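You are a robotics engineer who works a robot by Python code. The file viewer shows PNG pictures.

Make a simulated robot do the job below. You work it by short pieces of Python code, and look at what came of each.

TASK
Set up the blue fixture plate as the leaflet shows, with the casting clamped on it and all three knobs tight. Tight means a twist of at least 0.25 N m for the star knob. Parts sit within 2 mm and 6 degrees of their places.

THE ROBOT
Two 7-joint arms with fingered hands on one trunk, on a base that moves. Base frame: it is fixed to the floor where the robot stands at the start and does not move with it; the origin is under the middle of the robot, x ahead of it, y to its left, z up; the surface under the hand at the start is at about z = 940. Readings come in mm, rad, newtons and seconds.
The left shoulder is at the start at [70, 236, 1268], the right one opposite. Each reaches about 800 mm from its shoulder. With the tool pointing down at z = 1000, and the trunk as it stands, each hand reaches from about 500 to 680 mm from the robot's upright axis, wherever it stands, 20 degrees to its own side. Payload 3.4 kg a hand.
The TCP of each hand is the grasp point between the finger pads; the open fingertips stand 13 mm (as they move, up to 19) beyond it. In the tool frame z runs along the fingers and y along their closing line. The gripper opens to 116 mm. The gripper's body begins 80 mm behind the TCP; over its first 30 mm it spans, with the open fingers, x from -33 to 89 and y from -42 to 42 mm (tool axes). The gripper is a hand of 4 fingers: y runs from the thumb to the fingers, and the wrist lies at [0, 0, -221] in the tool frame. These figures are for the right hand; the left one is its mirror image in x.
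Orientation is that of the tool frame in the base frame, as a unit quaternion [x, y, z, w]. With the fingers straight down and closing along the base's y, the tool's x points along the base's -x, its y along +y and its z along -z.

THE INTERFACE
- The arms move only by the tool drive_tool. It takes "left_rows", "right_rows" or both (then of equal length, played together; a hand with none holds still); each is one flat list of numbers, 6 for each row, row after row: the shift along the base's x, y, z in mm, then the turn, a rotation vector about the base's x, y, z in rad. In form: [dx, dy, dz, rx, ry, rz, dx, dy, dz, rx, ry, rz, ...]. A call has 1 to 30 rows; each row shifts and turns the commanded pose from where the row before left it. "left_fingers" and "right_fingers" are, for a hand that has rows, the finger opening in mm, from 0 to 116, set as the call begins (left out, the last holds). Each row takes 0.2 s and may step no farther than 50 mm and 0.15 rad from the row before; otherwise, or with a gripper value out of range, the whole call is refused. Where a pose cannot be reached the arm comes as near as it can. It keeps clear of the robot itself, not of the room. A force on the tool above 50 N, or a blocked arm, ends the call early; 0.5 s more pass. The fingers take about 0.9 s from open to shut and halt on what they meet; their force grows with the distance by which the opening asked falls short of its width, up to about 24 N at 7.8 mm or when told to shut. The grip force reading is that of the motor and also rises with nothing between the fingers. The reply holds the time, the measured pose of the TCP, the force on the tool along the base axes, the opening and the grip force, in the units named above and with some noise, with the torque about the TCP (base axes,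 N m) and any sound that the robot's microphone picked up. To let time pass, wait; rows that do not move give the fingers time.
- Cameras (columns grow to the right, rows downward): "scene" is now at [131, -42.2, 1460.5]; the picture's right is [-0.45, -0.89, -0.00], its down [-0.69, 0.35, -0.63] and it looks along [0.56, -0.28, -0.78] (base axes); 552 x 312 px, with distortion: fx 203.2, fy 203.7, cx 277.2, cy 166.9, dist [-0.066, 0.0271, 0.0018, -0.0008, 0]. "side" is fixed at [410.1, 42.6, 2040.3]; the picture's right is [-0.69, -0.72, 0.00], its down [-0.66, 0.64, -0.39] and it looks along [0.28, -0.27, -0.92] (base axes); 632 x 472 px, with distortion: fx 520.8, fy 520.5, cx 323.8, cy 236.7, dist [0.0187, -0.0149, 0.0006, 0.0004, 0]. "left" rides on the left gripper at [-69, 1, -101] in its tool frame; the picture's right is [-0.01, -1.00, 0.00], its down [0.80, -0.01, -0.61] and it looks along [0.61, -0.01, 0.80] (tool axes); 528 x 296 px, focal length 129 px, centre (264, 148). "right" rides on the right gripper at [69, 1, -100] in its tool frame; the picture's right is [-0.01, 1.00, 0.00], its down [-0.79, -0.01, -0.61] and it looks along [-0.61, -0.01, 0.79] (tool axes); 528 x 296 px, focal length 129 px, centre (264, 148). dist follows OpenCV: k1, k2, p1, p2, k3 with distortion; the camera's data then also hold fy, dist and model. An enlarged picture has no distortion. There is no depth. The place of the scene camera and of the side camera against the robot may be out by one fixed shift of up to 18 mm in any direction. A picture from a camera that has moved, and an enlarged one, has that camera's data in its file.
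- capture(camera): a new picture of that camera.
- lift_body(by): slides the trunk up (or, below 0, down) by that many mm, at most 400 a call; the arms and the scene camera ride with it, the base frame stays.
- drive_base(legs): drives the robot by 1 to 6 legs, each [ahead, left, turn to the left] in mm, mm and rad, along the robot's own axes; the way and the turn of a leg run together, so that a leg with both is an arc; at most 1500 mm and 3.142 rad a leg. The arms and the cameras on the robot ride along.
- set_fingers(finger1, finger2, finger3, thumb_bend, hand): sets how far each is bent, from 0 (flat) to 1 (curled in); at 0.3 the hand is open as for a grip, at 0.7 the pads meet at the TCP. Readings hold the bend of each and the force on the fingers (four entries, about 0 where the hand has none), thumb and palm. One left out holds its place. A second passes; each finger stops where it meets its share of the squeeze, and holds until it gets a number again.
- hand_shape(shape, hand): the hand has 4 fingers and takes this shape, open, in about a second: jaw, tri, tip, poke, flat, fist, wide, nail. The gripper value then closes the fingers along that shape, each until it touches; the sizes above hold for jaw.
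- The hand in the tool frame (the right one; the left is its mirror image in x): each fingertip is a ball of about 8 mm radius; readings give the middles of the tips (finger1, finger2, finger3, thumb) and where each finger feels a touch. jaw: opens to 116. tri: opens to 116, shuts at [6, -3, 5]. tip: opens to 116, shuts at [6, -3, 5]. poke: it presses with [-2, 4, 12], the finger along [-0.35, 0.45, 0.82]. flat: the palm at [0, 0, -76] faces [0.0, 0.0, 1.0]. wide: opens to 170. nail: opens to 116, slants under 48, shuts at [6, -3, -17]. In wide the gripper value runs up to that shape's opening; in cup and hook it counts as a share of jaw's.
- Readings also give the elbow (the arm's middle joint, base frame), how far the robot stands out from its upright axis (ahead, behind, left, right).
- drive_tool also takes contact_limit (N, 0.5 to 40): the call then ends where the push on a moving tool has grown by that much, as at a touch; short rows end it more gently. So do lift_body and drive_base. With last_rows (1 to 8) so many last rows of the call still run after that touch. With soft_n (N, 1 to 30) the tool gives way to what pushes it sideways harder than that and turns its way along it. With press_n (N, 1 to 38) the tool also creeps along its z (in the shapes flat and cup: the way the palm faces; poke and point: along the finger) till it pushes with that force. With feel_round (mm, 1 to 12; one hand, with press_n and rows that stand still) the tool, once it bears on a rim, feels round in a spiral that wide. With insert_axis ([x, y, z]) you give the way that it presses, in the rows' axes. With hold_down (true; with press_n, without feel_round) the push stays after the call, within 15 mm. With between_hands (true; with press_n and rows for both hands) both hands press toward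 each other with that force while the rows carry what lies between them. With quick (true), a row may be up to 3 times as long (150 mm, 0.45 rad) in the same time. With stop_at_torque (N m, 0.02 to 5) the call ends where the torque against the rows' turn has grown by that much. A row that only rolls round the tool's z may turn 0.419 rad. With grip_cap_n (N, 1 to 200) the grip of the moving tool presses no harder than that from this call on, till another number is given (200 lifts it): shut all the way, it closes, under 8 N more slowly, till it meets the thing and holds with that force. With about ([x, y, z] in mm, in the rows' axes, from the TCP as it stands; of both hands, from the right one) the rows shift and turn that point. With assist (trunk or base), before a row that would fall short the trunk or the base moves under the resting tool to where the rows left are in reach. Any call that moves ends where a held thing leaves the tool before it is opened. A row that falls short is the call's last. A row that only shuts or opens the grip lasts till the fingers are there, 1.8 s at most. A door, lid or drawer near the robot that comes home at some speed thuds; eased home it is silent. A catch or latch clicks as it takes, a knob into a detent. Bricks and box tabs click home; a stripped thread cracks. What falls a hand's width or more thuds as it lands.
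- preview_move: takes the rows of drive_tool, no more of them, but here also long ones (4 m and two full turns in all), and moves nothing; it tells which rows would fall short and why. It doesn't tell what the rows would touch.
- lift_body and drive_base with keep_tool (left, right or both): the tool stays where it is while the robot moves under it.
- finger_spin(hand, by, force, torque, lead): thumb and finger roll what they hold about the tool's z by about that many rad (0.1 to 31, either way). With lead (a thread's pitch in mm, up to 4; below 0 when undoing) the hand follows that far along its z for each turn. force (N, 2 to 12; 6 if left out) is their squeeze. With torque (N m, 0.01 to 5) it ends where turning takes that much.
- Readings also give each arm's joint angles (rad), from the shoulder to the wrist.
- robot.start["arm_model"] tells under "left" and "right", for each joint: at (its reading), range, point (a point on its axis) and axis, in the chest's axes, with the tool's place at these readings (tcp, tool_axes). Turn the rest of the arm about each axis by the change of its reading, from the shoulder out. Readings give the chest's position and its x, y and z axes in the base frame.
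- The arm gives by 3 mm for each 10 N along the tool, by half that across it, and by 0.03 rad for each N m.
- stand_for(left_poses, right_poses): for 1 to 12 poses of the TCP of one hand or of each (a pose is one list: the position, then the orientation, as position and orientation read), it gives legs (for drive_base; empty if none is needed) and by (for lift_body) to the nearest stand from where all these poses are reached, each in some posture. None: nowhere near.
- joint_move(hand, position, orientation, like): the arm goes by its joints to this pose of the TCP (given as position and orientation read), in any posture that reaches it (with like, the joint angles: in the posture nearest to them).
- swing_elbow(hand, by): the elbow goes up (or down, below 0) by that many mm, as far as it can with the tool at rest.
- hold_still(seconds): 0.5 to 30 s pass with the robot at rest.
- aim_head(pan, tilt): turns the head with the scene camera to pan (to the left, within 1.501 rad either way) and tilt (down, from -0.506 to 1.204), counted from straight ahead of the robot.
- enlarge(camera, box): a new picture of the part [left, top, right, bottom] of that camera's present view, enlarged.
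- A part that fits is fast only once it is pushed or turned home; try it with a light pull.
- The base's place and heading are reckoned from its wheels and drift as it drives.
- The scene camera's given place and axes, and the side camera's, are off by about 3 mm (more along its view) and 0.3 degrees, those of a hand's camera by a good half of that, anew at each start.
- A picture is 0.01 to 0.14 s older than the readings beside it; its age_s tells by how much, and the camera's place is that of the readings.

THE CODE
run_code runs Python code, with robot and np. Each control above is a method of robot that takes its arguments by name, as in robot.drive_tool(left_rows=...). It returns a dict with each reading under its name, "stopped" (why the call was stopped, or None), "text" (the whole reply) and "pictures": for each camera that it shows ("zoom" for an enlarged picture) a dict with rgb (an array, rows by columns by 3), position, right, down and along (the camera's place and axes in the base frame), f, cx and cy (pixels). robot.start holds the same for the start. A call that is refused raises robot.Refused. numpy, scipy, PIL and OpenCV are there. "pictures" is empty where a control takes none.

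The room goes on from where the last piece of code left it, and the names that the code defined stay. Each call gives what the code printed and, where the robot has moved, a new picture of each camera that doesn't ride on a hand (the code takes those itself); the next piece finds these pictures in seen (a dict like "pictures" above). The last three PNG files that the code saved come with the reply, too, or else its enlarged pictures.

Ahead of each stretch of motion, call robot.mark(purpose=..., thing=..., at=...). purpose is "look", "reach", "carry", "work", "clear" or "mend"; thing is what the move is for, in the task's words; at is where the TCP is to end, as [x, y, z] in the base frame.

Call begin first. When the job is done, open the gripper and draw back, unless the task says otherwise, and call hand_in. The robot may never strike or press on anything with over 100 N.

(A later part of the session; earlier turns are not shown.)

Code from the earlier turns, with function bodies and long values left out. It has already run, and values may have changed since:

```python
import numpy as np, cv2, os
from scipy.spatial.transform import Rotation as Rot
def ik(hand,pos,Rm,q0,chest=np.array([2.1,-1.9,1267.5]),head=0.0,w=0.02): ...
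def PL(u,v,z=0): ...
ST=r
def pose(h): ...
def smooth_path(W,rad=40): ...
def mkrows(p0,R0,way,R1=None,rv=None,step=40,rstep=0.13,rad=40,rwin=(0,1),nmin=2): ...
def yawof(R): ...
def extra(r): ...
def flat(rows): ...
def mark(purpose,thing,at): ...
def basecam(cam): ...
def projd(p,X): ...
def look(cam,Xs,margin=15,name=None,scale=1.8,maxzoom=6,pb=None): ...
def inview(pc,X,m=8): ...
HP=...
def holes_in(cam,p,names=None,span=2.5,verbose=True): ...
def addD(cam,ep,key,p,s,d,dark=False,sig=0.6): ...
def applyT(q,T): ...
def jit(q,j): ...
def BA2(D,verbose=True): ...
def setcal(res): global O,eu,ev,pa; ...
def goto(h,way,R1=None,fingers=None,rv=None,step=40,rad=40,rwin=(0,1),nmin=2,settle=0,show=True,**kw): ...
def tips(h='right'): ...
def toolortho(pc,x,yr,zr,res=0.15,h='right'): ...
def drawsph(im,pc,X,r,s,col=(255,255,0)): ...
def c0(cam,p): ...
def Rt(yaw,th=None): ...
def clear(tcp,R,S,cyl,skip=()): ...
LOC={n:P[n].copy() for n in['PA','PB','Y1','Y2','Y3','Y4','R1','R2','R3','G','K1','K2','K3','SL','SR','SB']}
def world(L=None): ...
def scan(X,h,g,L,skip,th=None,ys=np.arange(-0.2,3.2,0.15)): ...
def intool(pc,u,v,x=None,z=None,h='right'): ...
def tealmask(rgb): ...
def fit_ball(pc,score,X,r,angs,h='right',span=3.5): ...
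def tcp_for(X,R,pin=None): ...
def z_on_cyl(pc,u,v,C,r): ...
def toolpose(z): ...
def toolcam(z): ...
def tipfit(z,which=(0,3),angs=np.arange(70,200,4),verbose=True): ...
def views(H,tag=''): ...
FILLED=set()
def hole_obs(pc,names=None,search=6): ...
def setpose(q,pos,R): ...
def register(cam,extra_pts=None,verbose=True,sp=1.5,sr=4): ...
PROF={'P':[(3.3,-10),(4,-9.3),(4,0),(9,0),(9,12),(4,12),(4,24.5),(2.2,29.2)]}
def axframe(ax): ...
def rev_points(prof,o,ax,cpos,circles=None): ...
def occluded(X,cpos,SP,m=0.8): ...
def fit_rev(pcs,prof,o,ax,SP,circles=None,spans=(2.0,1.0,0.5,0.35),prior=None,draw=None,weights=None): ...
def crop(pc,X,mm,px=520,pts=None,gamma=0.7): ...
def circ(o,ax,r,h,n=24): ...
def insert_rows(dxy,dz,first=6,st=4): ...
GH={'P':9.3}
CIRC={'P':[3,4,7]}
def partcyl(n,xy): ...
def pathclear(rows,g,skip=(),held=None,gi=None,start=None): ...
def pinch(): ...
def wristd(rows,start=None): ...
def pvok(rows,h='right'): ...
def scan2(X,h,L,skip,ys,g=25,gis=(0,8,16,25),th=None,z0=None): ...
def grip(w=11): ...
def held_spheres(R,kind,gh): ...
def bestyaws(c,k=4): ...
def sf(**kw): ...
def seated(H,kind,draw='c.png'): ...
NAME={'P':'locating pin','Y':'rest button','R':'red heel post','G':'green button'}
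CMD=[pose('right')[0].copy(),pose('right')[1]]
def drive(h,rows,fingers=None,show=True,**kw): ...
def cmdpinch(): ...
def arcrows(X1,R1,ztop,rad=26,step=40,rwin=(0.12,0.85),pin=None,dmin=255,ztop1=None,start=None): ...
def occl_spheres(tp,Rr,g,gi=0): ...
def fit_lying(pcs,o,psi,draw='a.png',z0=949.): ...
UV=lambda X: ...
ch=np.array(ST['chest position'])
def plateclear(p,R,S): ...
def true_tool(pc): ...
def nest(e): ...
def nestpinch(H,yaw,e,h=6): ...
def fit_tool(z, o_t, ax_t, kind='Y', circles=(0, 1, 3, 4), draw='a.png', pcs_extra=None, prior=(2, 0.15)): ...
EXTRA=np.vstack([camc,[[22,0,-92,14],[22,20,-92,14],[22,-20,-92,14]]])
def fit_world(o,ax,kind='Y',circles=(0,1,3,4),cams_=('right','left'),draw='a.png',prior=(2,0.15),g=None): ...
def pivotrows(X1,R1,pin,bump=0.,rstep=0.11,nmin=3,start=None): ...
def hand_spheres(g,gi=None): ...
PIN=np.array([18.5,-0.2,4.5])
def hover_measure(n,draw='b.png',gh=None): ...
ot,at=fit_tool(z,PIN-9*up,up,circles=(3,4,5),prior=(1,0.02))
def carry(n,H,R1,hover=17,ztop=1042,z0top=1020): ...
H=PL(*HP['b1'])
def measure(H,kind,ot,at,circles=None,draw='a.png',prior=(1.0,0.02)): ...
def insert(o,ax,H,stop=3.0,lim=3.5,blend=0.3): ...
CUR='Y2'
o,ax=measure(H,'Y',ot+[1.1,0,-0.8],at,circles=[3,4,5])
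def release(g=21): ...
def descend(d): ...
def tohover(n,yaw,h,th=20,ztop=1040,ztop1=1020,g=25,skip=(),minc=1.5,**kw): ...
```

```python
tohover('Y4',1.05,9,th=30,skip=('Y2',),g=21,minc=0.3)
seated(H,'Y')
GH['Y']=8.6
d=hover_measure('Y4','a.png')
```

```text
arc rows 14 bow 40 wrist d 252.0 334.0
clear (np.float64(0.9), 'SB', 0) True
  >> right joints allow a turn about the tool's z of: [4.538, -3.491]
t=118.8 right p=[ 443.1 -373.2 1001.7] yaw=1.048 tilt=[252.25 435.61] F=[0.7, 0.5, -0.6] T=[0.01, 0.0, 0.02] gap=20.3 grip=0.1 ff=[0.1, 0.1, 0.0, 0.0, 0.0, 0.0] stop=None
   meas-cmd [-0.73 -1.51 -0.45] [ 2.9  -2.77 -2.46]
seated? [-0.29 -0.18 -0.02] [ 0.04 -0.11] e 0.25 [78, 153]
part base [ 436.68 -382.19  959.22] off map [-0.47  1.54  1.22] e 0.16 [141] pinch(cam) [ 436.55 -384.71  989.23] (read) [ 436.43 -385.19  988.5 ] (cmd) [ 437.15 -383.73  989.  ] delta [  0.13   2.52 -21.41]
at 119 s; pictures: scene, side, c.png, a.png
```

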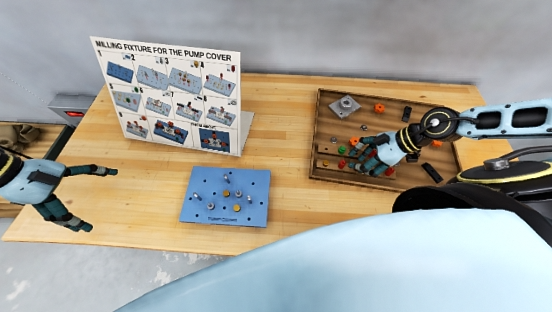

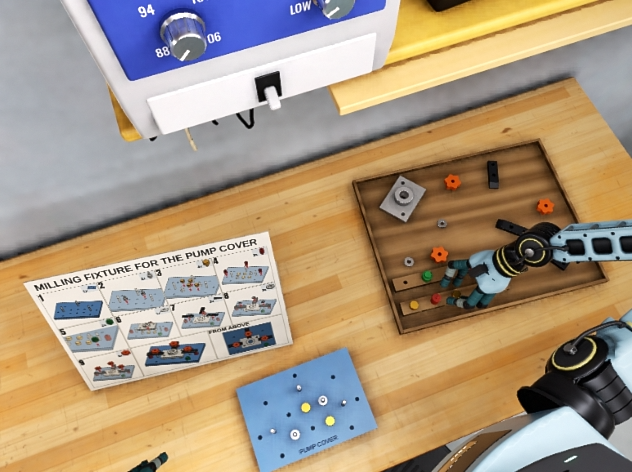

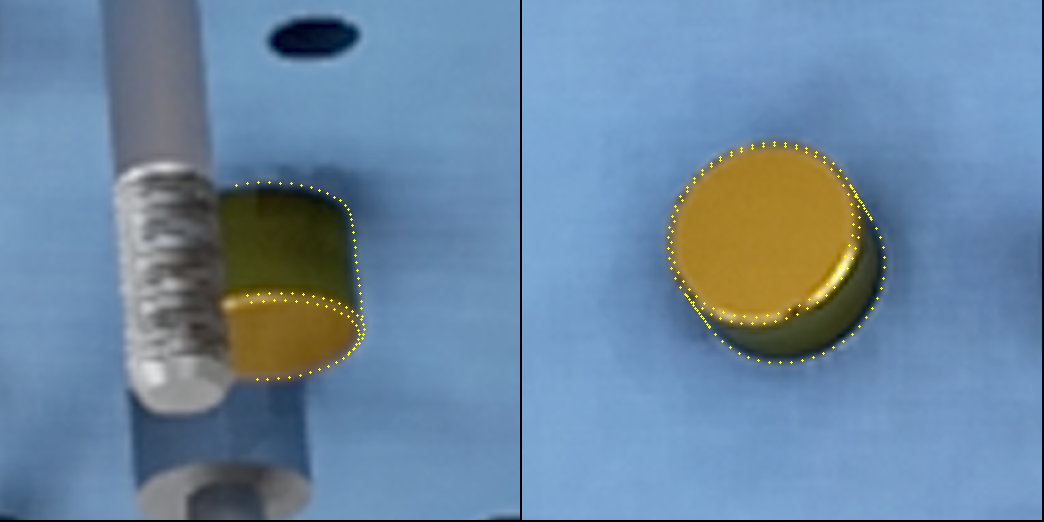

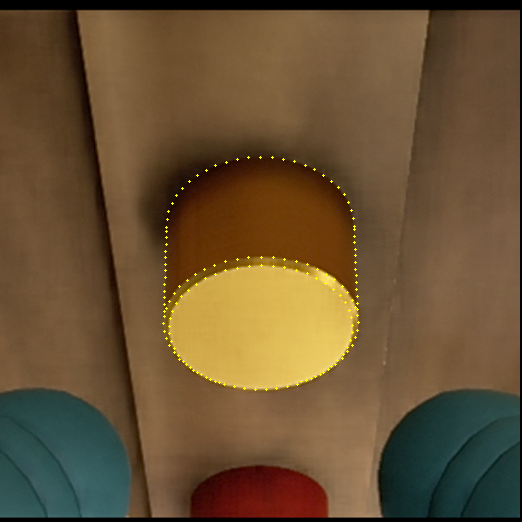

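```python
def descend(d,fingers=None):
    rows=mkrows(np.zeros(3),Rot.identity(),[d*[1,1,0.45],d],step=8,rad=6)
    return drive('right',np.vstack([rows,np.zeros((1,6))]),fingers=fingers)
def camside(): y=yawof(CMD[1]); return np.array([-np.cos(y),-np.sin(y),0])
def pinch_part(n,cap=16):
    global ot,at
    drive('right',np.zeros((1,6)),fingers=0,grip_cap_n=cap,show=False); drive('right',np.zeros((2,6))); print(ST.get('right_touch'),ST['right_fingertips'])
    k=n[0]; z=look('right',[pinch()],margin=22 if k!='R' else 28); tp,Rr=toolpose(z)
    up=Rr.inv().apply([0,0,1.]); ot,at=fit_tool(z,PIN-GH[k]*up,up,kind=k,circles=CIRC[k],prior=(0.7,0.01),draw='b.png')
    off=Rr.apply(ot-PIN); print('base from pinch: camera side %.2f, z %.2f'%(off@camside(),off[2]))
CUR='Y4'
descend(d+0.6*camside(),fingers=25); d2=hover_measure('Y4','a.png')
if np.linalg.norm(d2)<1.6:
    mark('carry','rest button',tcp_for(PL(-36,20,12),Rt(0.2,np.radians(27)))); pinch_part('Y4')
```

```text
>> right joints allow a turn about the tool's z of: [4.712, -3.491]
t=120.2 right p=[ 444.3 -372.1  980.2] yaw=1.048 tilt=[252.25 435.61] F=[-0.5, -1.1, -0.1] T=[-0.03, 0.01, -0.01] gap=24.2 grip=0.1 ff=[0.0, 0.0, 0.0, 0.1, 0.0, 0.1] stop=None
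   meas-cmd [ 0.64 -2.41 -0.54] [ 2.9  -2.77 -2.46]
part base [ 436.9  -383.38  959.22] off map [-0.25  0.36  1.22] e 0.19 [136] pinch(cam) [ 437.63 -383.66  967.65] (read) [ 437.63 -384.09  967.  ] (cmd) [ 436.98 -381.73  967.59] delta [-0.73  0.29  0.17]
  >> right joints allow a turn about the tool's z of: [4.712, -3.491]
   meas-cmd [ 0.64 -2.61 -0.64] [ 2.9  -2.77 -2.46]
  >> right joints allow a turn about the tool's z of: [4.712, -3.491]
t=122.2 right p=[ 444.3 -372.2  980. ] yaw=1.048 tilt=[252.25 435.61] F=[1.2, 0.4, -0.3] T=[0.0, -0.03, 0.01] gap=7.9 grip=10.7 ff=[9.9, 0.0, 0.0, 0.0, 10.5, 0.1] stop=None
   meas-cmd [ 0.64 -2.51 -0.74] [ 2.9  -2.77 -2.46]
[[19.5, 9.9, 4.4], None, None, [19.9, -8.8, 3.7]] [[18.4, 15.3, 3.9], [-18.9, 6.4, 4.5], [-19.1, -4.7, 4.3], [18.5, -12.8, 4.1]]
in tool: shoulder [22.86  0.9  11.11] head mid [19.95  1.04  5.86] axis [-0.49  0.02 -0.87] e 0.15 [59]
base from pinch: camera side 0.44, z -7.90
at 122 s; pictures: scene, side, a.png, b.png
```

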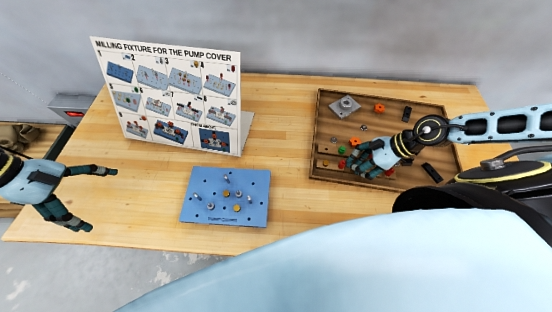

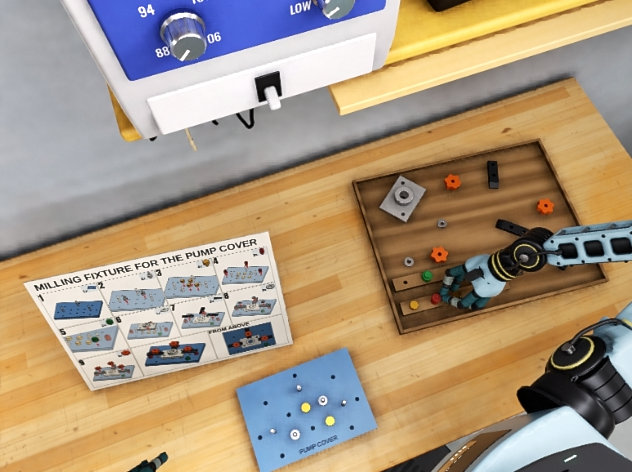

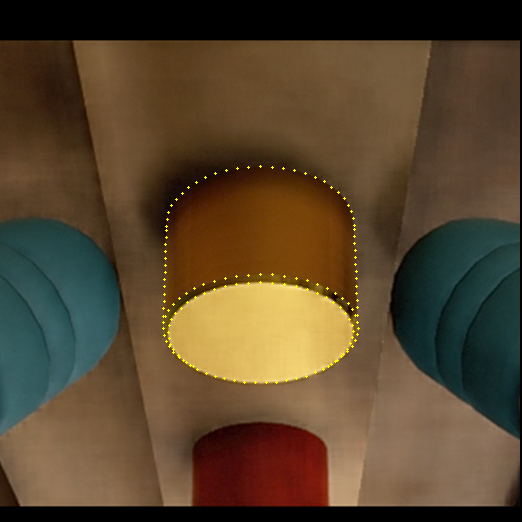

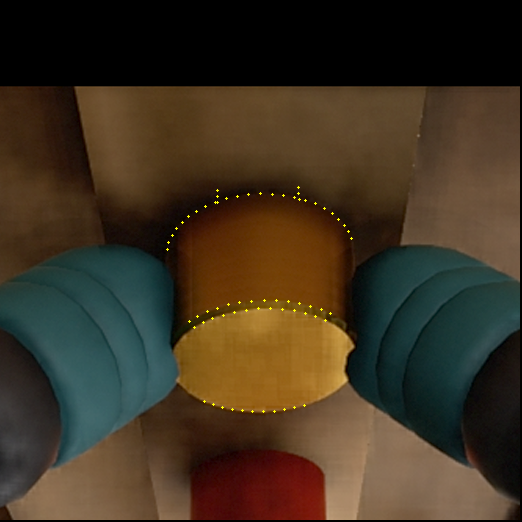

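```python
def bestyaw(H,ot,th,ys,stop=3,skip=()):
    W={k:v for k,v in world().items() if np.hypot(v[0]-H[0],v[1]-H[1])<170}
    S=np.vstack([hand_spheres(15,0),hand_spheres(21,21),hand_spheres(18,14),EXTRA]); S0=hand_spheres(15,0); S0[len(S0)//2-1:-2,2]+=3.5; S=np.vstack([S,S0])
    c=[clear(tcp_for(H+[0,0,stop],Rt(y,np.radians(th)),ot),Rt(y,np.radians(th)),S,W,skip) for y in ys]
    i=int(np.argmax([x[0] for x in c])); print('best yaw %.2f'%ys[i],c[i]); return ys[i]
def carry(n,H,R1,ot,hover=17,ztop=1034,z0top=1012,minc=1.0):
    p,R=CMD; lift=np.array([[0,0,1.5,0,0,0],[0,0,4.5,0,0,0],[0,0,9,0,0,0]],float)
    rows=arcrows(H+[0,0,hover],R1,z0top,ztop1=ztop,start=(p+[0,0,15],R),dmin=250,pin=ot)
    rows=np.vstack([lift,rows,np.zeros((1,6))]); dn=R.inv().apply([0,0,-1.])
    c=pathclear(rows[1:],15,skip=(n,),held=np.vstack([[np.r_[ot+7*dn,4],np.r_[ot-7*dn,9]],EXTRA]),gi=0,start=(p+[0,0,1.5],R)); ok=pvok(rows); print('clear',c,ok)
    assert ok and c[0]>minc
    mark('carry',NAME[n[0]],tcp_for(H+[0,0,3],R1,ot)); r=drive('right',rows); print(ST.get('right_touch'),ST['right_fingertips']); return r
H=PL(*HP['b0']); ot=ot+[0.8,0,-0.8]
y=bestyaw(H,ot,28,np.arange(0.05,0.45,0.02))
r=carry('Y4',H,Rt(y,np.radians(28)),ot)
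if not r['stopped']: o,ax=measure(H,'Y',ot,at)
```

```text
best yaw 0.21 (np.float64(3.9131322163657654), 'Y2')
arc rows 15 bow 60 wrist d 250.0 388.0
clear (np.float64(4.9), 'R2', 0) True
  >> right joints allow a turn about the tool's z of: [0.175, -6.109]
t=127.1 right p=[522.4  44.5 998. ] yaw=0.213 tilt=[462.48  89.84] F=[0.3, 0.0, 0.8] T=[0.01, 0.01, 0.02] gap=7.9 grip=7.3 ff=[7.1, 0.1, 0.0, 0.0, 7.1, 0.0] stop=None
   meas-cmd [-0.14 -0.26  0.74] [-8.27 -3.6  -1.59]
[[19.2, 9.9, 4.4], None, None, [20.6, -7.8, 3.7]] [[18.4, 15.3, 3.9], [-18.9, 6.4, 4.5], [-19.1, -4.7, 4.3], [18.5, -12.8, 4.1]]
right reg ['BR', 'f1', 'HL', 'FL'] [-0.73  0.89 -0.51  0.01 -0.58 -0.28] rms px 0.07
left reg ['HB', 'BL', 'b0', 'HL', 'FL', 'FR'] [-0.34  0.19 -0.38 -0.64 -1.3  -0.62] rms px 0.04
part-hole [-1.6  -1.32 17.  ] axis deg [1.67 0.59] tip [-1.92 -1.43  6.01] e 0.30 [129, 75] moved in hand [1.12 0.17 0.04]
at 127 s; pictures: scene, side, a.png
```

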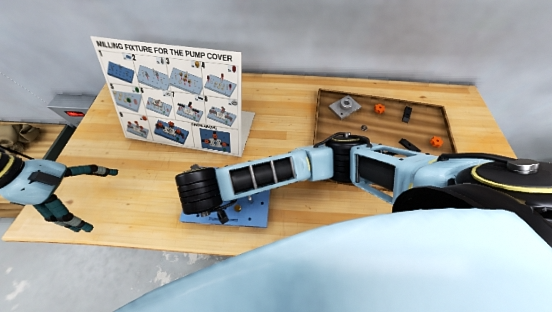

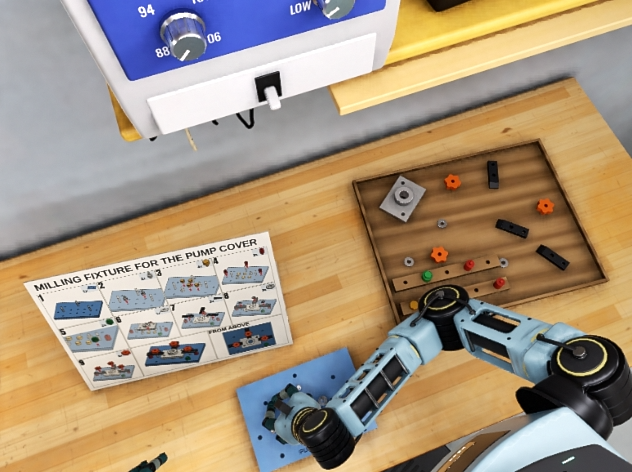

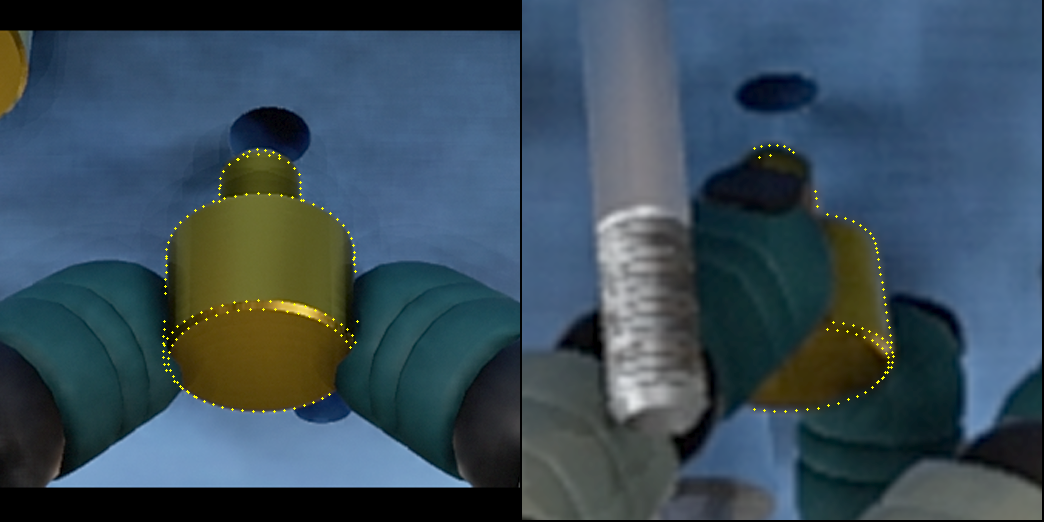

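```python
r=insert(o,ax,H); FILLED.add('b0')
o,ax=measure(H,'Y',ot+[1.1,0.17,0],at,circles=[3,4,5])
```

```text
clear at end [(np.float64(3.2465151632851637), 'SL'), (np.float64(2.0221575678840047), 'SL')]
  >> right joints allow a turn about the tool's z of: [0.0, -5.76]
t=128.8 right p=[524.   45.6 983.3] yaw=0.213 tilt=[462.48  89.84] F=[0.3, 0.6, -0.5] T=[0.0, -0.03, 0.0] gap=8.0 grip=7.2 ff=[6.9, 0.1, 0.0, 0.1, 7.0, 0.1] stop=None
   meas-cmd [-0.37 -0.56  0.04] [-8.27 -3.6  -1.59]
moved [  1.6   1.1 -14.7] asked [1.83 1.4 ] -14.000629188053608 [[18.1, 9.7, 3.8], None, None, [19.6, -8.2, 4.2]]
right reg ['BR', 'BL', 'f1', 'HL', 'FL'] [-1.27 -0.69 -0.15  0.49 -1.01  1.11] rms px 0.11
left reg ['HB', 'BL', 'HL', 'FL', 'FR'] [-0.32  0.13 -0.54 -0.75 -1.13 -0.65] rms px 0.03
part-hole [0.52 0.17 2.84] axis deg [1.82 0.7 ] tip [ 0.17  0.03 -8.15] e 0.15 [112, 71] moved in hand [ 0.02 -0.08  0.1 ]
at 129 s; pictures: scene, side, a.png
```

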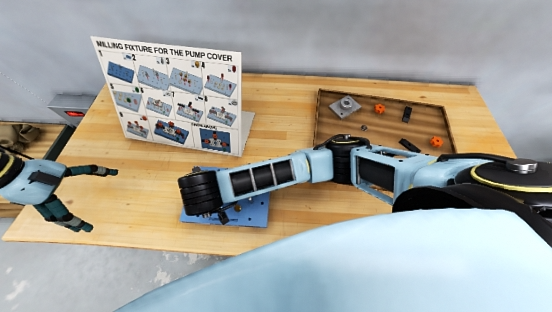

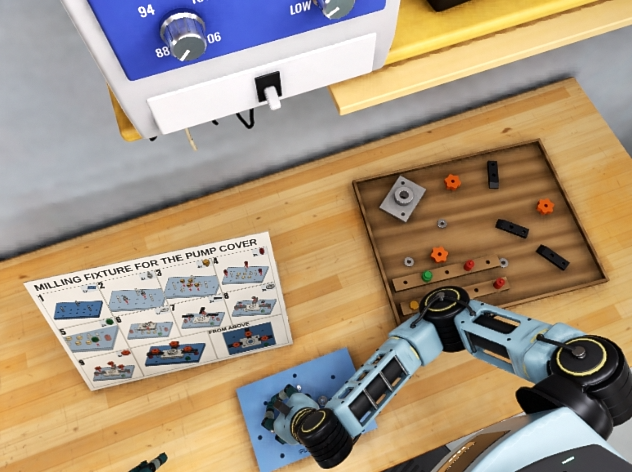

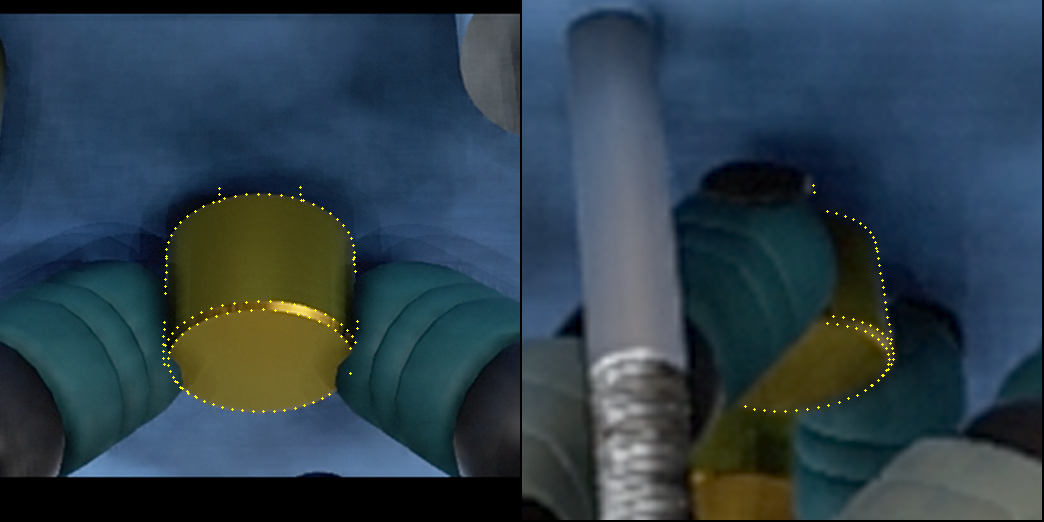

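```python
release(21); LOC['Y4']=H.copy(); Hprev=H.copy()
H=PL(*HP['f1'])
for th in(18,22,26):
    up=Rt(0,np.radians(th)).inv().apply([0,0,1.]); o_=PIN-8.6*up
    bestyaw(H,o_,th,np.arange(0.0,0.5,0.03)); bestyaw(H,o_,th,np.arange(1.9,2.5,0.03))
tohover('Y3',0.95,9,th=22,skip=('Y4',),g=21,minc=1.0)
seated(Hprev,'Y')
d=hover_measure('Y3','a.png')
```

```text
>> right joints allow a turn about the tool's z of: [0.0, -5.76]
t=129.9 right p=[524.   45.9 983.4] yaw=0.213 tilt=[462.48  89.84] F=[1.1, -0.3, 0.2] T=[0.02, -0.05, -0.03] gap=22.3 grip=0.1 ff=[0.0, 0.1, 0.0, 0.1, 0.1, 0.1] stop=None
   meas-cmd [-0.37 -0.26  0.14] [-8.27 -3.6  -1.59]
None
best yaw 0.00 (np.float64(0.9999308152833237), 'Y2')
best yaw 2.20 (np.float64(3.1526367326295794), 'Y1')
best yaw 0.15 (np.float64(3.147065931171804), 'Y1')
best yaw 2.17 (np.float64(3.1158112913922267), 'Y1')
best yaw 0.15 (np.float64(2.636438708120515), 'Y1')
best yaw 2.17 (np.float64(2.6003869182868975), 'Y1')
arc rows 13 bow 20 wrist d 254.0 384.0
clear (np.float64(2.1), 'SL', 0) True
  >> right joints allow a turn about the tool's z of: [1.396, -4.363]
t=134.4 right p=[ 493.3 -288.8 1001.3] yaw=0.951 tilt=[223.86 302.7 ] F=[-0.1, -0.6, 0.6] T=[0.02, 0.0, -0.03] gap=22.4 grip=0.0 ff=[0.1, 0.1, 0.1, 0.1, 0.1, 0.0] stop=None
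   meas-cmd [-0.35 -1.14  1.2 ] [-1.9  -6.07 -1.1 ]
seated? [-0.05 -0.08 -0.05] [0.13 0.08] e 0.23 [113, 156]
part base [ 485.01 -298.87  958.09] off map [0.19 1.49 0.09] e 0.13 [140] pinch(cam) [ 485.42 -300.35  989.19] (read) [ 484.52 -301.51  990.17] (cmd) [ 484.81 -300.36  989.  ] delta [ -0.42   1.49 -22.49]
at 134 s; pictures: scene, side, c.png, a.png
```

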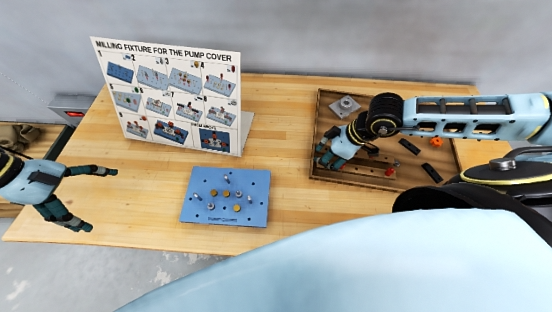

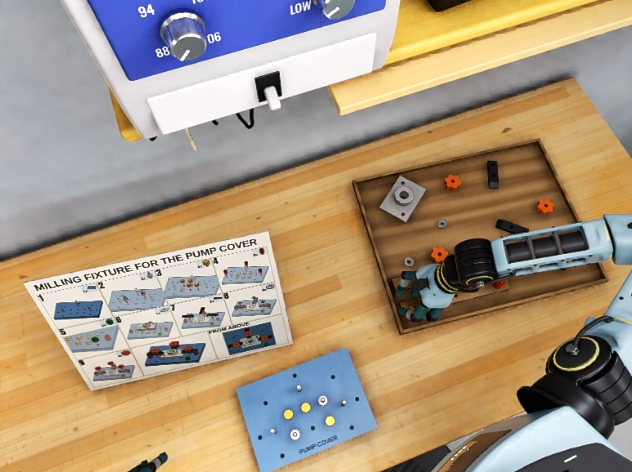

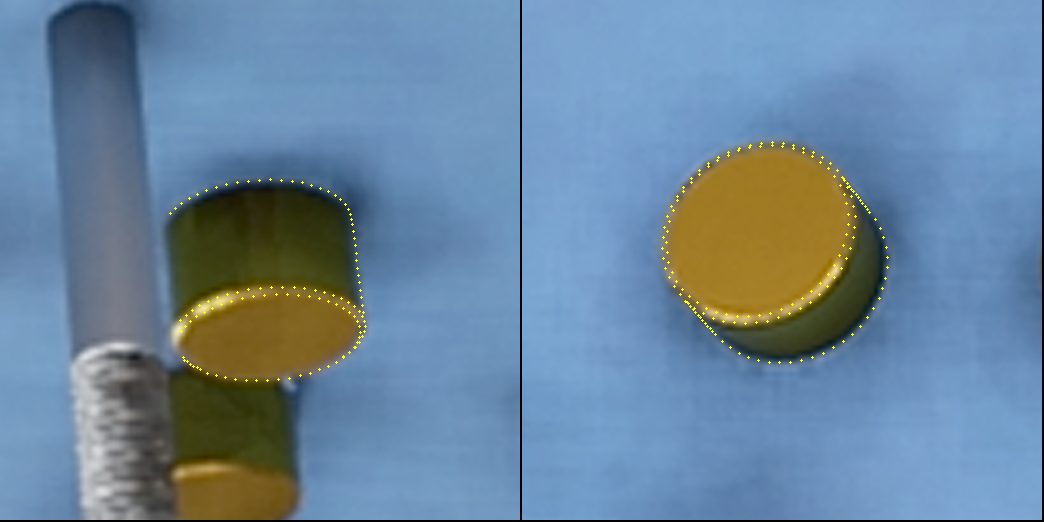

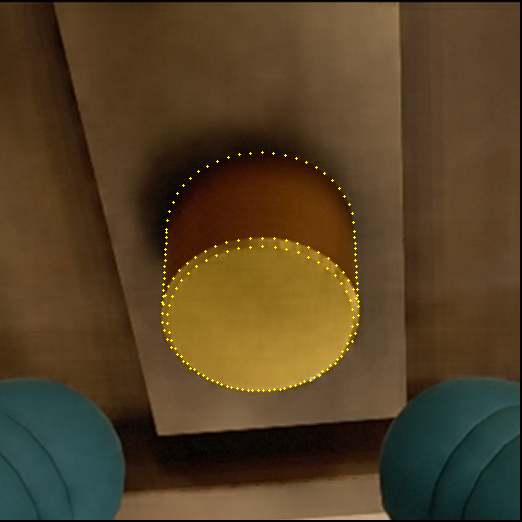

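```python
CUR='Y3'
descend(d+1.3*camside()+[0,0,0.3],fingers=26); d2=hover_measure('Y3','a.png')
assert np.linalg.norm(d2+1.3*camside())<1.6
mark('carry','rest button',tcp_for(PL(0,-20,12),Rt(2.17,np.radians(22)))); pinch_part('Y3',cap=14)
ot=ot+[0.8,0,-0.8]
y=bestyaw(H,ot,22,np.arange(1.95,2.4,0.02))
r=carry('Y3',H,Rt(y,np.radians(22)),ot)
if not r['stopped']: o,ax=measure(H,'Y',ot,at)
```

```text
>> right joints allow a turn about the tool's z of: [1.396, -4.363]
t=135.8 right p=[ 492.  -288.5  978.8] yaw=0.951 tilt=[223.86 302.7 ] F=[0.2, 0.7, -0.1] T=[0.0, -0.02, 0.0] gap=27.0 grip=0.0 ff=[0.0, 0.0, 0.0, 0.0, 0.1, 0.0] stop=None
   meas-cmd [-0.47 -1.27  0.89] [-1.9  -6.07 -1.1 ]
part base [ 484.56 -300.16  959.26] off map [-0.26  0.2   1.26] e 0.16 [142] pinch(cam) [ 483.83 -301.76  968.05] (read) [ 483.22 -301.21  967.67] (cmd) [ 483.64 -299.92  966.81] delta [ 0.72  1.61 -0.19]
  >> right joints allow a turn about the tool's z of: [1.396, -4.363]
   meas-cmd [-0.47 -1.27  0.99] [-1.9  -6.07 -1.1 ]
  >> right joints allow a turn about the tool's z of: [1.396, -4.363]
t=138.0 right p=[ 492.1 -288.5  978.7] yaw=0.951 tilt=[223.86 302.7 ] F=[0.8, 0.5, 0.3] T=[-0.04, -0.03, 0.03] gap=9.4 grip=13.6 ff=[12.2, 0.0, 0.0, 0.0, 12.8, 0.0] stop=None
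   meas-cmd [-0.37 -1.27  0.79] [-1.9  -6.07 -1.1 ]
[[17.2, 8.7, 5.7], None, None, [17.3, -9.0, 3.8]] [[19.4, 14.3, 3.9], [-19.2, 5.9, 5.3], [-18.3, -5.5, 3.7], [19.7, -13.7, 2.6]]
in tool: shoulder [19.81 -0.36 12.52] head mid [17.48 -0.2   7.  ] axis [-0.39  0.03 -0.92] e 0.11 [67]
base from pinch: camera side -1.80, z -7.93
best yaw 2.17 (np.float64(1.8365765662400158), 'Y1')
arc rows 15 bow 10 wrist d 251.0 391.0
clear (np.float64(9.8), 'PA', 16) True
  >> right joints allow a turn about the tool's z of: [2.618, -3.84]
t=143.2 right p=[447.5  35.6 995. ] yaw=2.177 tilt=[-207.89  317.34] F=[-0.3, -0.4, -1.1] T=[0.02, -0.01, -0.01] gap=8.4 grip=7.0 ff=[5.1, 0.1, 0.0, 0.1, 5.2, 0.0] stop=None
   meas-cmd [ 0.44 -1.46 -0.64] [ 9.38 -4.77  3.31]
[[17.7, 7.9, 4.9], None, None, [18.3, -8.8, 4.1]] [[19.0, 14.4, 5.7], [-19.2, 5.9, 5.3], [-18.9, -4.7, 5.1], [17.3, -14.9, 4.2]]
right reg ['BL', 'HL', 'FR'] [ 0.   -1.03  0.84 -0.45  1.19 -1.42] rms px 0.05
left reg ['HB', 'BL', 'HL', 'FL'] [ 0.09 -0.74 -0.45 -1.04 -1.55  0.95] rms px 0.03
part-hole [ 0.44 -0.18 16.14] axis deg [-1.98 -0.41] tip [ 0.82 -0.1   5.15] e 0.26 [118, 90] moved in hand [-1.22 -0.53  1.52]
at 143 s; pictures: scene, side, b.png, a.png
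```

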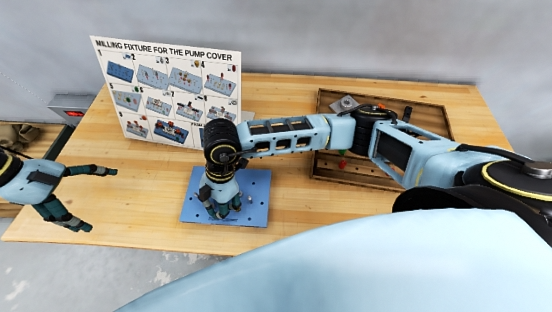

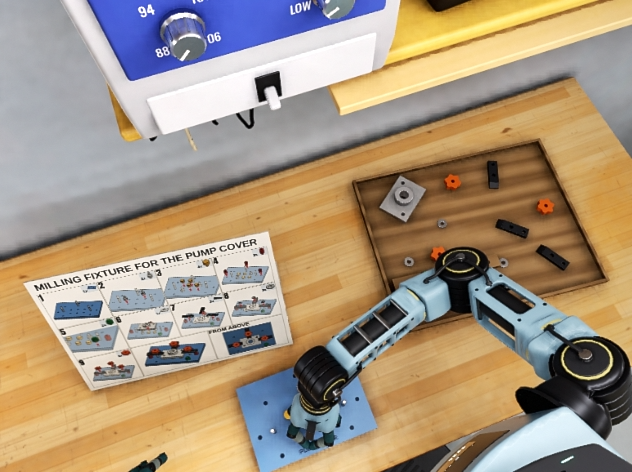

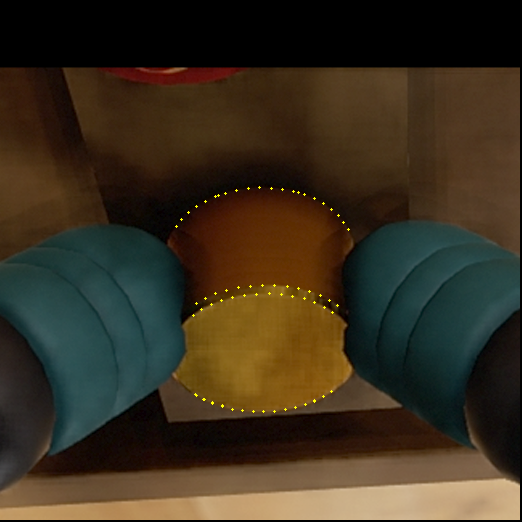

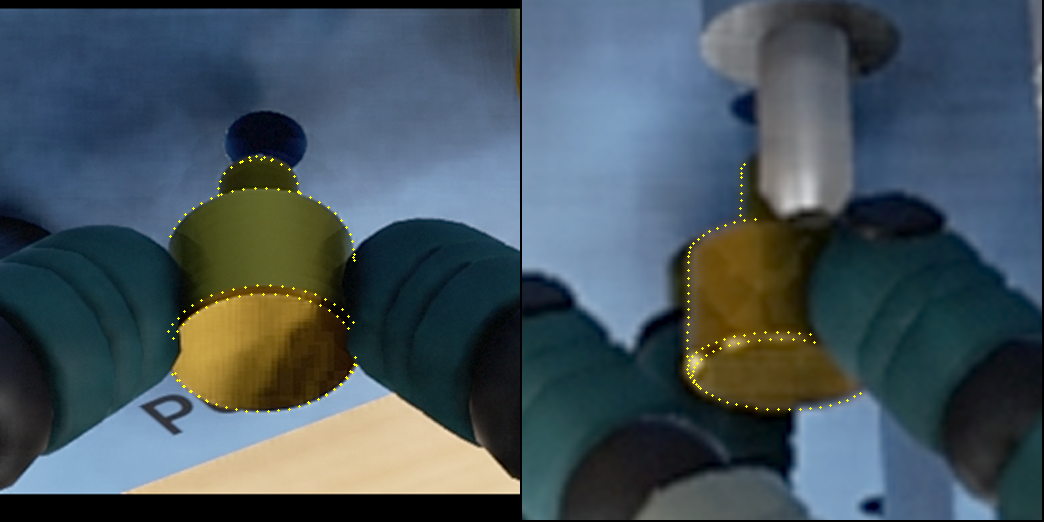

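```python
r=insert(o,ax,H,stop=4); FILLED.add('f1')
o,ax=measure(H,'Y',ot+[-1.2,-0.5,1.5],at,circles=[3,4,5])
```

```text
clear at end [(np.float64(2.3598766512316605), 'Y1'), (np.float64(1.402854927317323), 'Y1')]
  >> right joints allow a turn about the tool's z of: [2.618, -3.84]
t=144.7 right p=[446.1  36.  984.6] yaw=2.177 tilt=[-207.89  317.34] F=[0.4, -0.3, 0.0] T=[-0.02, -0.02, -0.01] gap=8.5 grip=6.2 ff=[4.9, 0.0, 0.0, 0.1, 5.5, 0.1] stop=None
   meas-cmd [-0.24 -1.18  1.1 ] [ 9.38 -4.77  3.31]
moved [ -1.4   0.4 -10.4] asked [-0.72  0.12] -12.140640419316469 [[17.5, 8.7, 5.2], None, None, [17.4, -8.6, 4.2]]
right reg ['HL', 'FR'] [-1.38 -0.5  -0.57 -1.02  0.85  1.42] rms px 0.00
left reg ['HB', 'BL', 'HL', 'FL'] [ 0.05 -0.81 -0.45 -0.89 -1.92  0.87] rms px 0.04
part-hole [-0.5   0.34  4.85] axis deg [-4.11  1.89] tip [ 0.29 -0.02 -6.12] e 0.21 [100, 79] moved in hand [ 0.51 -0.18 -0.21]
at 145 s; pictures: scene, side, a.png
```

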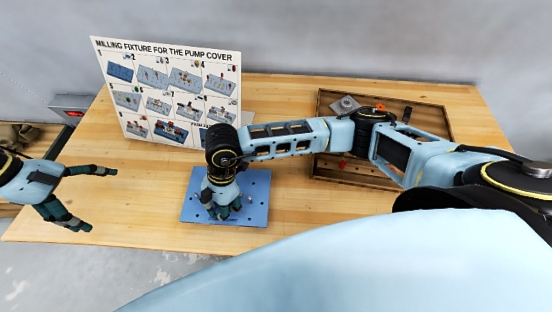

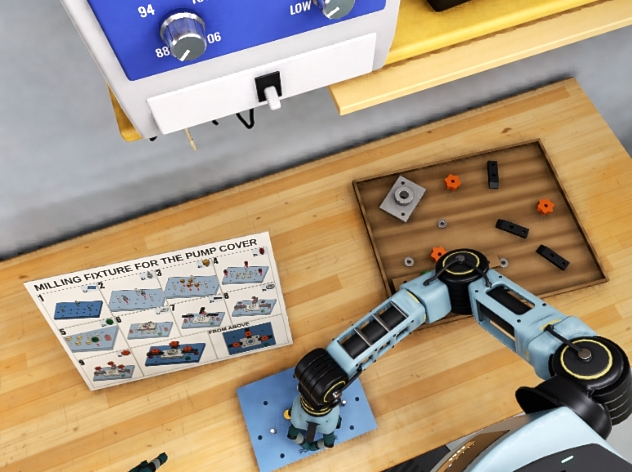

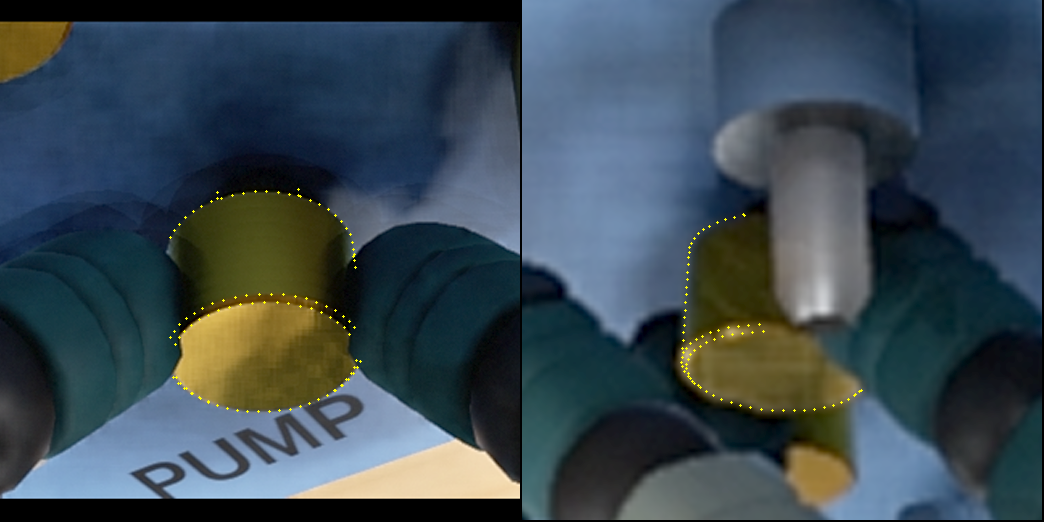

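```python
release(21); LOC['Y3']=H.copy(); Hprev=H.copy(); GH['R']=14
ysF=np.arange(0.1,3.2,0.05)
for th in(12,20):
    print('tilt',th)
    for n in('R1','R2','R3'): print(' pick',n,bestyaws(scan2(LOC[n],14,LOC,(n,),ysF,gis=(0,14,25),th=np.radians(th)),4))
    L=dict(LOC)
    for hn in('HL','HB','HR'):
        print(' place',hn,bestyaws(scan2(PL(*HP[hn]),15,L,(),ysF,g=23,gis=(0,14,23),th=np.radians(th)),4)); L['R'+hn]=PL(*HP[hn])
    print(' place FR',bestyaws(scan2(PL(*HP['FR']),12.5,L,(),ysF,g=27,gis=(0,14,27),th=np.radians(th)),4))
```

```text
>> right joints allow a turn about the tool's z of: [2.618, -3.84]
t=145.9 right p=[445.8  36.  984.5] yaw=2.174 tilt=[-208.49  316.08] F=[-0.3, -0.8, -0.1] T=[0.01, -0.01, 0.03] gap=20.5 grip=0.1 ff=[0.0, 0.2, 0.1, 0.0, 0.1, 0.0] stop=None
   meas-cmd [-0.54 -1.18  1.  ] [ 7.49 -3.34  0.99]
None
tilt 12
 pick R1 0.35:12.2 1.60:21.7 2.25:20.3 3.15:17.5
 pick R2 0.70:15.6 1.40:12.6 2.60:10.9 3.05:9.7
 pick R3 0.20:20.2 1.15:17.4 1.75:9.9 2.60:10.9
 place HL 1.20:23.5 3.15:1.8
 place HB 0.10:14.3 1.65:3.5 2.75:-4.1 3.15:-4.9
 place HR 0.10:3.4 1.15:-3.2 2.25:3.6 3.15:-3.7
 place FR 0.75:-1.0 1.10:-1.9 1.85:6.7 3.00:17.2
tilt 20
 pick R1 0.35:16.3 1.55:21.9 2.35:20.5 3.15:19.1
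 pick R2 0.65:16.8 1.65:15.0 2.60:16.1 3.05:14.7
 pick R3 0.20:22.7 1.05:17.5 1.30:17.7 2.60:16.0
 place HL 1.20:23.5 3.15:1.9
 place HB 0.10:12.8 1.55:1.9 3.15:-7.9
 place HR 0.10:-0.8 1.15:-4.5 2.35:2.0 3.15:-6.2
 place FR 0.10:-6.8 1.05:3.1 1.95:5.7 2.95:15.0
at 146 s; pictures: scene, side
```

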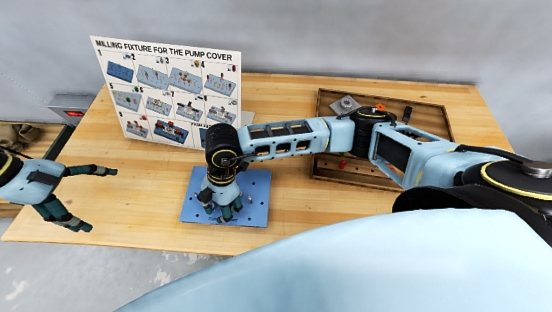

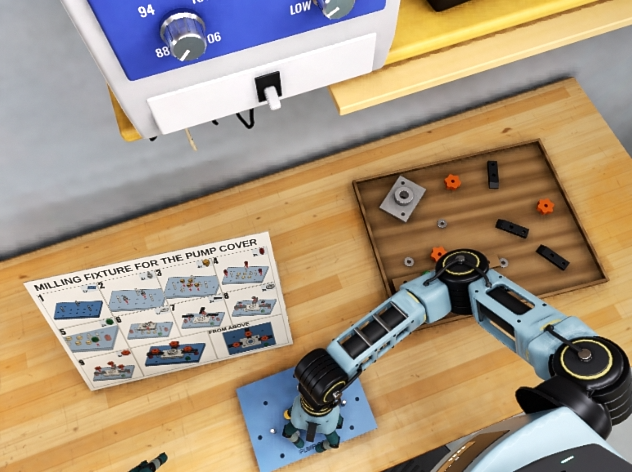

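```python
FAR=np.array([-19.0,-0.2,4.5]); NEAR=PIN.copy()
def scanF(X,h,L,skip,ys,g=25,gis=(0,14,25),th=0):
    W=world(L); W={k:v for k,v in W.items() if np.hypot(v[0]-X[0],v[1]-X[1])<190}
    z0=960. if X[1]>-150 else 958.
    S=np.vstack([hand_spheres(gi,g) for gi in gis]+[EXTRA]); return np.array([clear(np.r_[X[:2],z0+h]-Rt(y,th).apply(FAR),Rt(y,th),S,W,skip)[0] for y in ys])
for th in(0,-4):
    print('far pair, tilt',th); t_=np.radians(th)
    for n in('R1','R2','R3'): print(' pick',n,bestyaws(scanF(LOC[n],14,LOC,(n,),ysF,th=t_),4))
    L=dict(LOC)
    for hn in('HL','HB','HR'):
        print(' place',hn,bestyaws(scanF(PL(*HP[hn]),15,L,(),ysF,g=23,th=t_),4)); L['R'+hn]=PL(*HP[hn])
    L2={k:v for k,v in LOC.items() if k[0]!='R'}
    print(' pick G',bestyaws(scanF(LOC['G'],11,L2,('G',),ysF,g=29,th=t_),4))
    print(' place FR',bestyaws(scanF(PL(*HP['FR']),12.5,L,(),ysF,g=27,th=t_),4))
qc=np.array(ST['right_joint angles'])
for y in(0.1,0.2,0.3):
    R=Rt(y,np.radians(15)); print(y,ik('right',tcp_for(PL(0,87,15),R),R.as_matrix(),np.array([0.9,0.2,-1.5,1.8,-2.4,1.6,2.6]),chest=ch),scan2(PL(0,87),15,LOC,(),[y],g=23,gis=(0,14,23),th=np.radians(15)))
```

```text
far pair, tilt 0
 pick R1 0.20:18.8 1.45:23.0 2.20:20.7 3.15:1.5
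 pick R2 0.40:2.2 0.90:12.3 1.40:14.5 2.65:-0.4
 pick R3 0.40:2.2 1.10:17.4 2.05:25.5 3.15:16.8
 place HL 0.25:6.3 1.20:-2.5 2.10:6.0 3.15:-0.7
 place HB 0.50:6.4 2.15:13.1 3.15:-5.6
 place HR 1.15:23.8 3.15:0.3
 pick G 0.10:11.8 0.55:13.3 1.80:1.4 3.05:13.4
 place FR 0.10:14.3 0.65:7.9 1.80:-3.1 2.55:-4.0
far pair, tilt -4
 pick R1 0.20:19.2 1.45:22.7 2.20:20.9 3.15:1.6
 pick R2 0.10:4.7 0.20:4.9 0.90:12.1 1.40:15.0
 pick R3 0.40:5.1 1.05:17.5 2.05:25.8 3.15:17.1
 place HL 0.20:5.7 1.20:-2.8 2.15:5.4 3.15:-1.8
 place HB 0.55:5.6 2.10:12.0 3.15:3.2
 place HR 1.15:23.8 3.15:1.3
 pick G 0.10:11.8 0.60:14.0 1.80:2.1 3.05:13.5
 place FR 0.10:13.2 0.60:7.8 1.30:-3.1 2.55:-3.5
0.1 (array([ 0.9 ,  0.24, -1.33,  1.77, -2.45,  1.66,  2.84]), np.float64(0.0019309081075123398)) [13.79]
0.2 (array([ 0.93,  0.26, -1.36,  1.78, -2.41,  1.62,  2.76]), np.float64(0.0006221207287172633)) [11.23]
0.3 (array([ 0.95,  0.27, -1.37,  1.79, -2.39,  1.58,  2.67]), np.float64(2.3366493753314266e-05)) [8.48]
at 146 s; pictures: none, as the robot has not moved
```

```python
_hs=hand_spheres; PAIR='near'
def hand_spheres(g,gi=None):
    gi=g if gi is None else gi
    return _hs(g,gi) if PAIR=='near' else _hs(gi,g)
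tohover('R1',1.5,14+8,th=15,skip=('Y3',),g=21,minc=1.0,ztop1=1030)
seated(Hprev,'Y')
d=hover_measure('R1','a.png')
```

```text
arc rows 16 bow 0 wrist d 262.0 385.0
clear (np.float64(11.1), 'PA:t', 0) True
  >> right joints allow a turn about the tool's z of: [2.793, -3.142]
t=150.9 right p=[ 459.8 -437.5 1011.6] yaw=1.501 tilt=[ 21.77 261.51] F=[-0.8, -0.3, -0.3] T=[0.01, 0.02, 0.0] gap=21.7 grip=0.0 ff=[0.0, 0.1, 0.1, 0.0, 0.0, 0.0] stop=None
   meas-cmd [-2.11 -1.74  0.47] [ 3.45 -3.7   0.42]
seated? [-0.28 -0.27  0.01] [-0.18  0.69] e 0.28 [139, 152]
part base [ 459.92 -452.12  959.05] off map [-1.01  0.32  1.05] e 0.14 [158] pinch(cam) [ 460.52 -454.23 1002.34] (read) [ 458.86 -454.15 1002.4 ] (cmd) [ 460.93 -452.44 1002.  ] delta [ -0.59   2.12 -29.29]
at 151 s; pictures: scene, side, c.png, a.png
```

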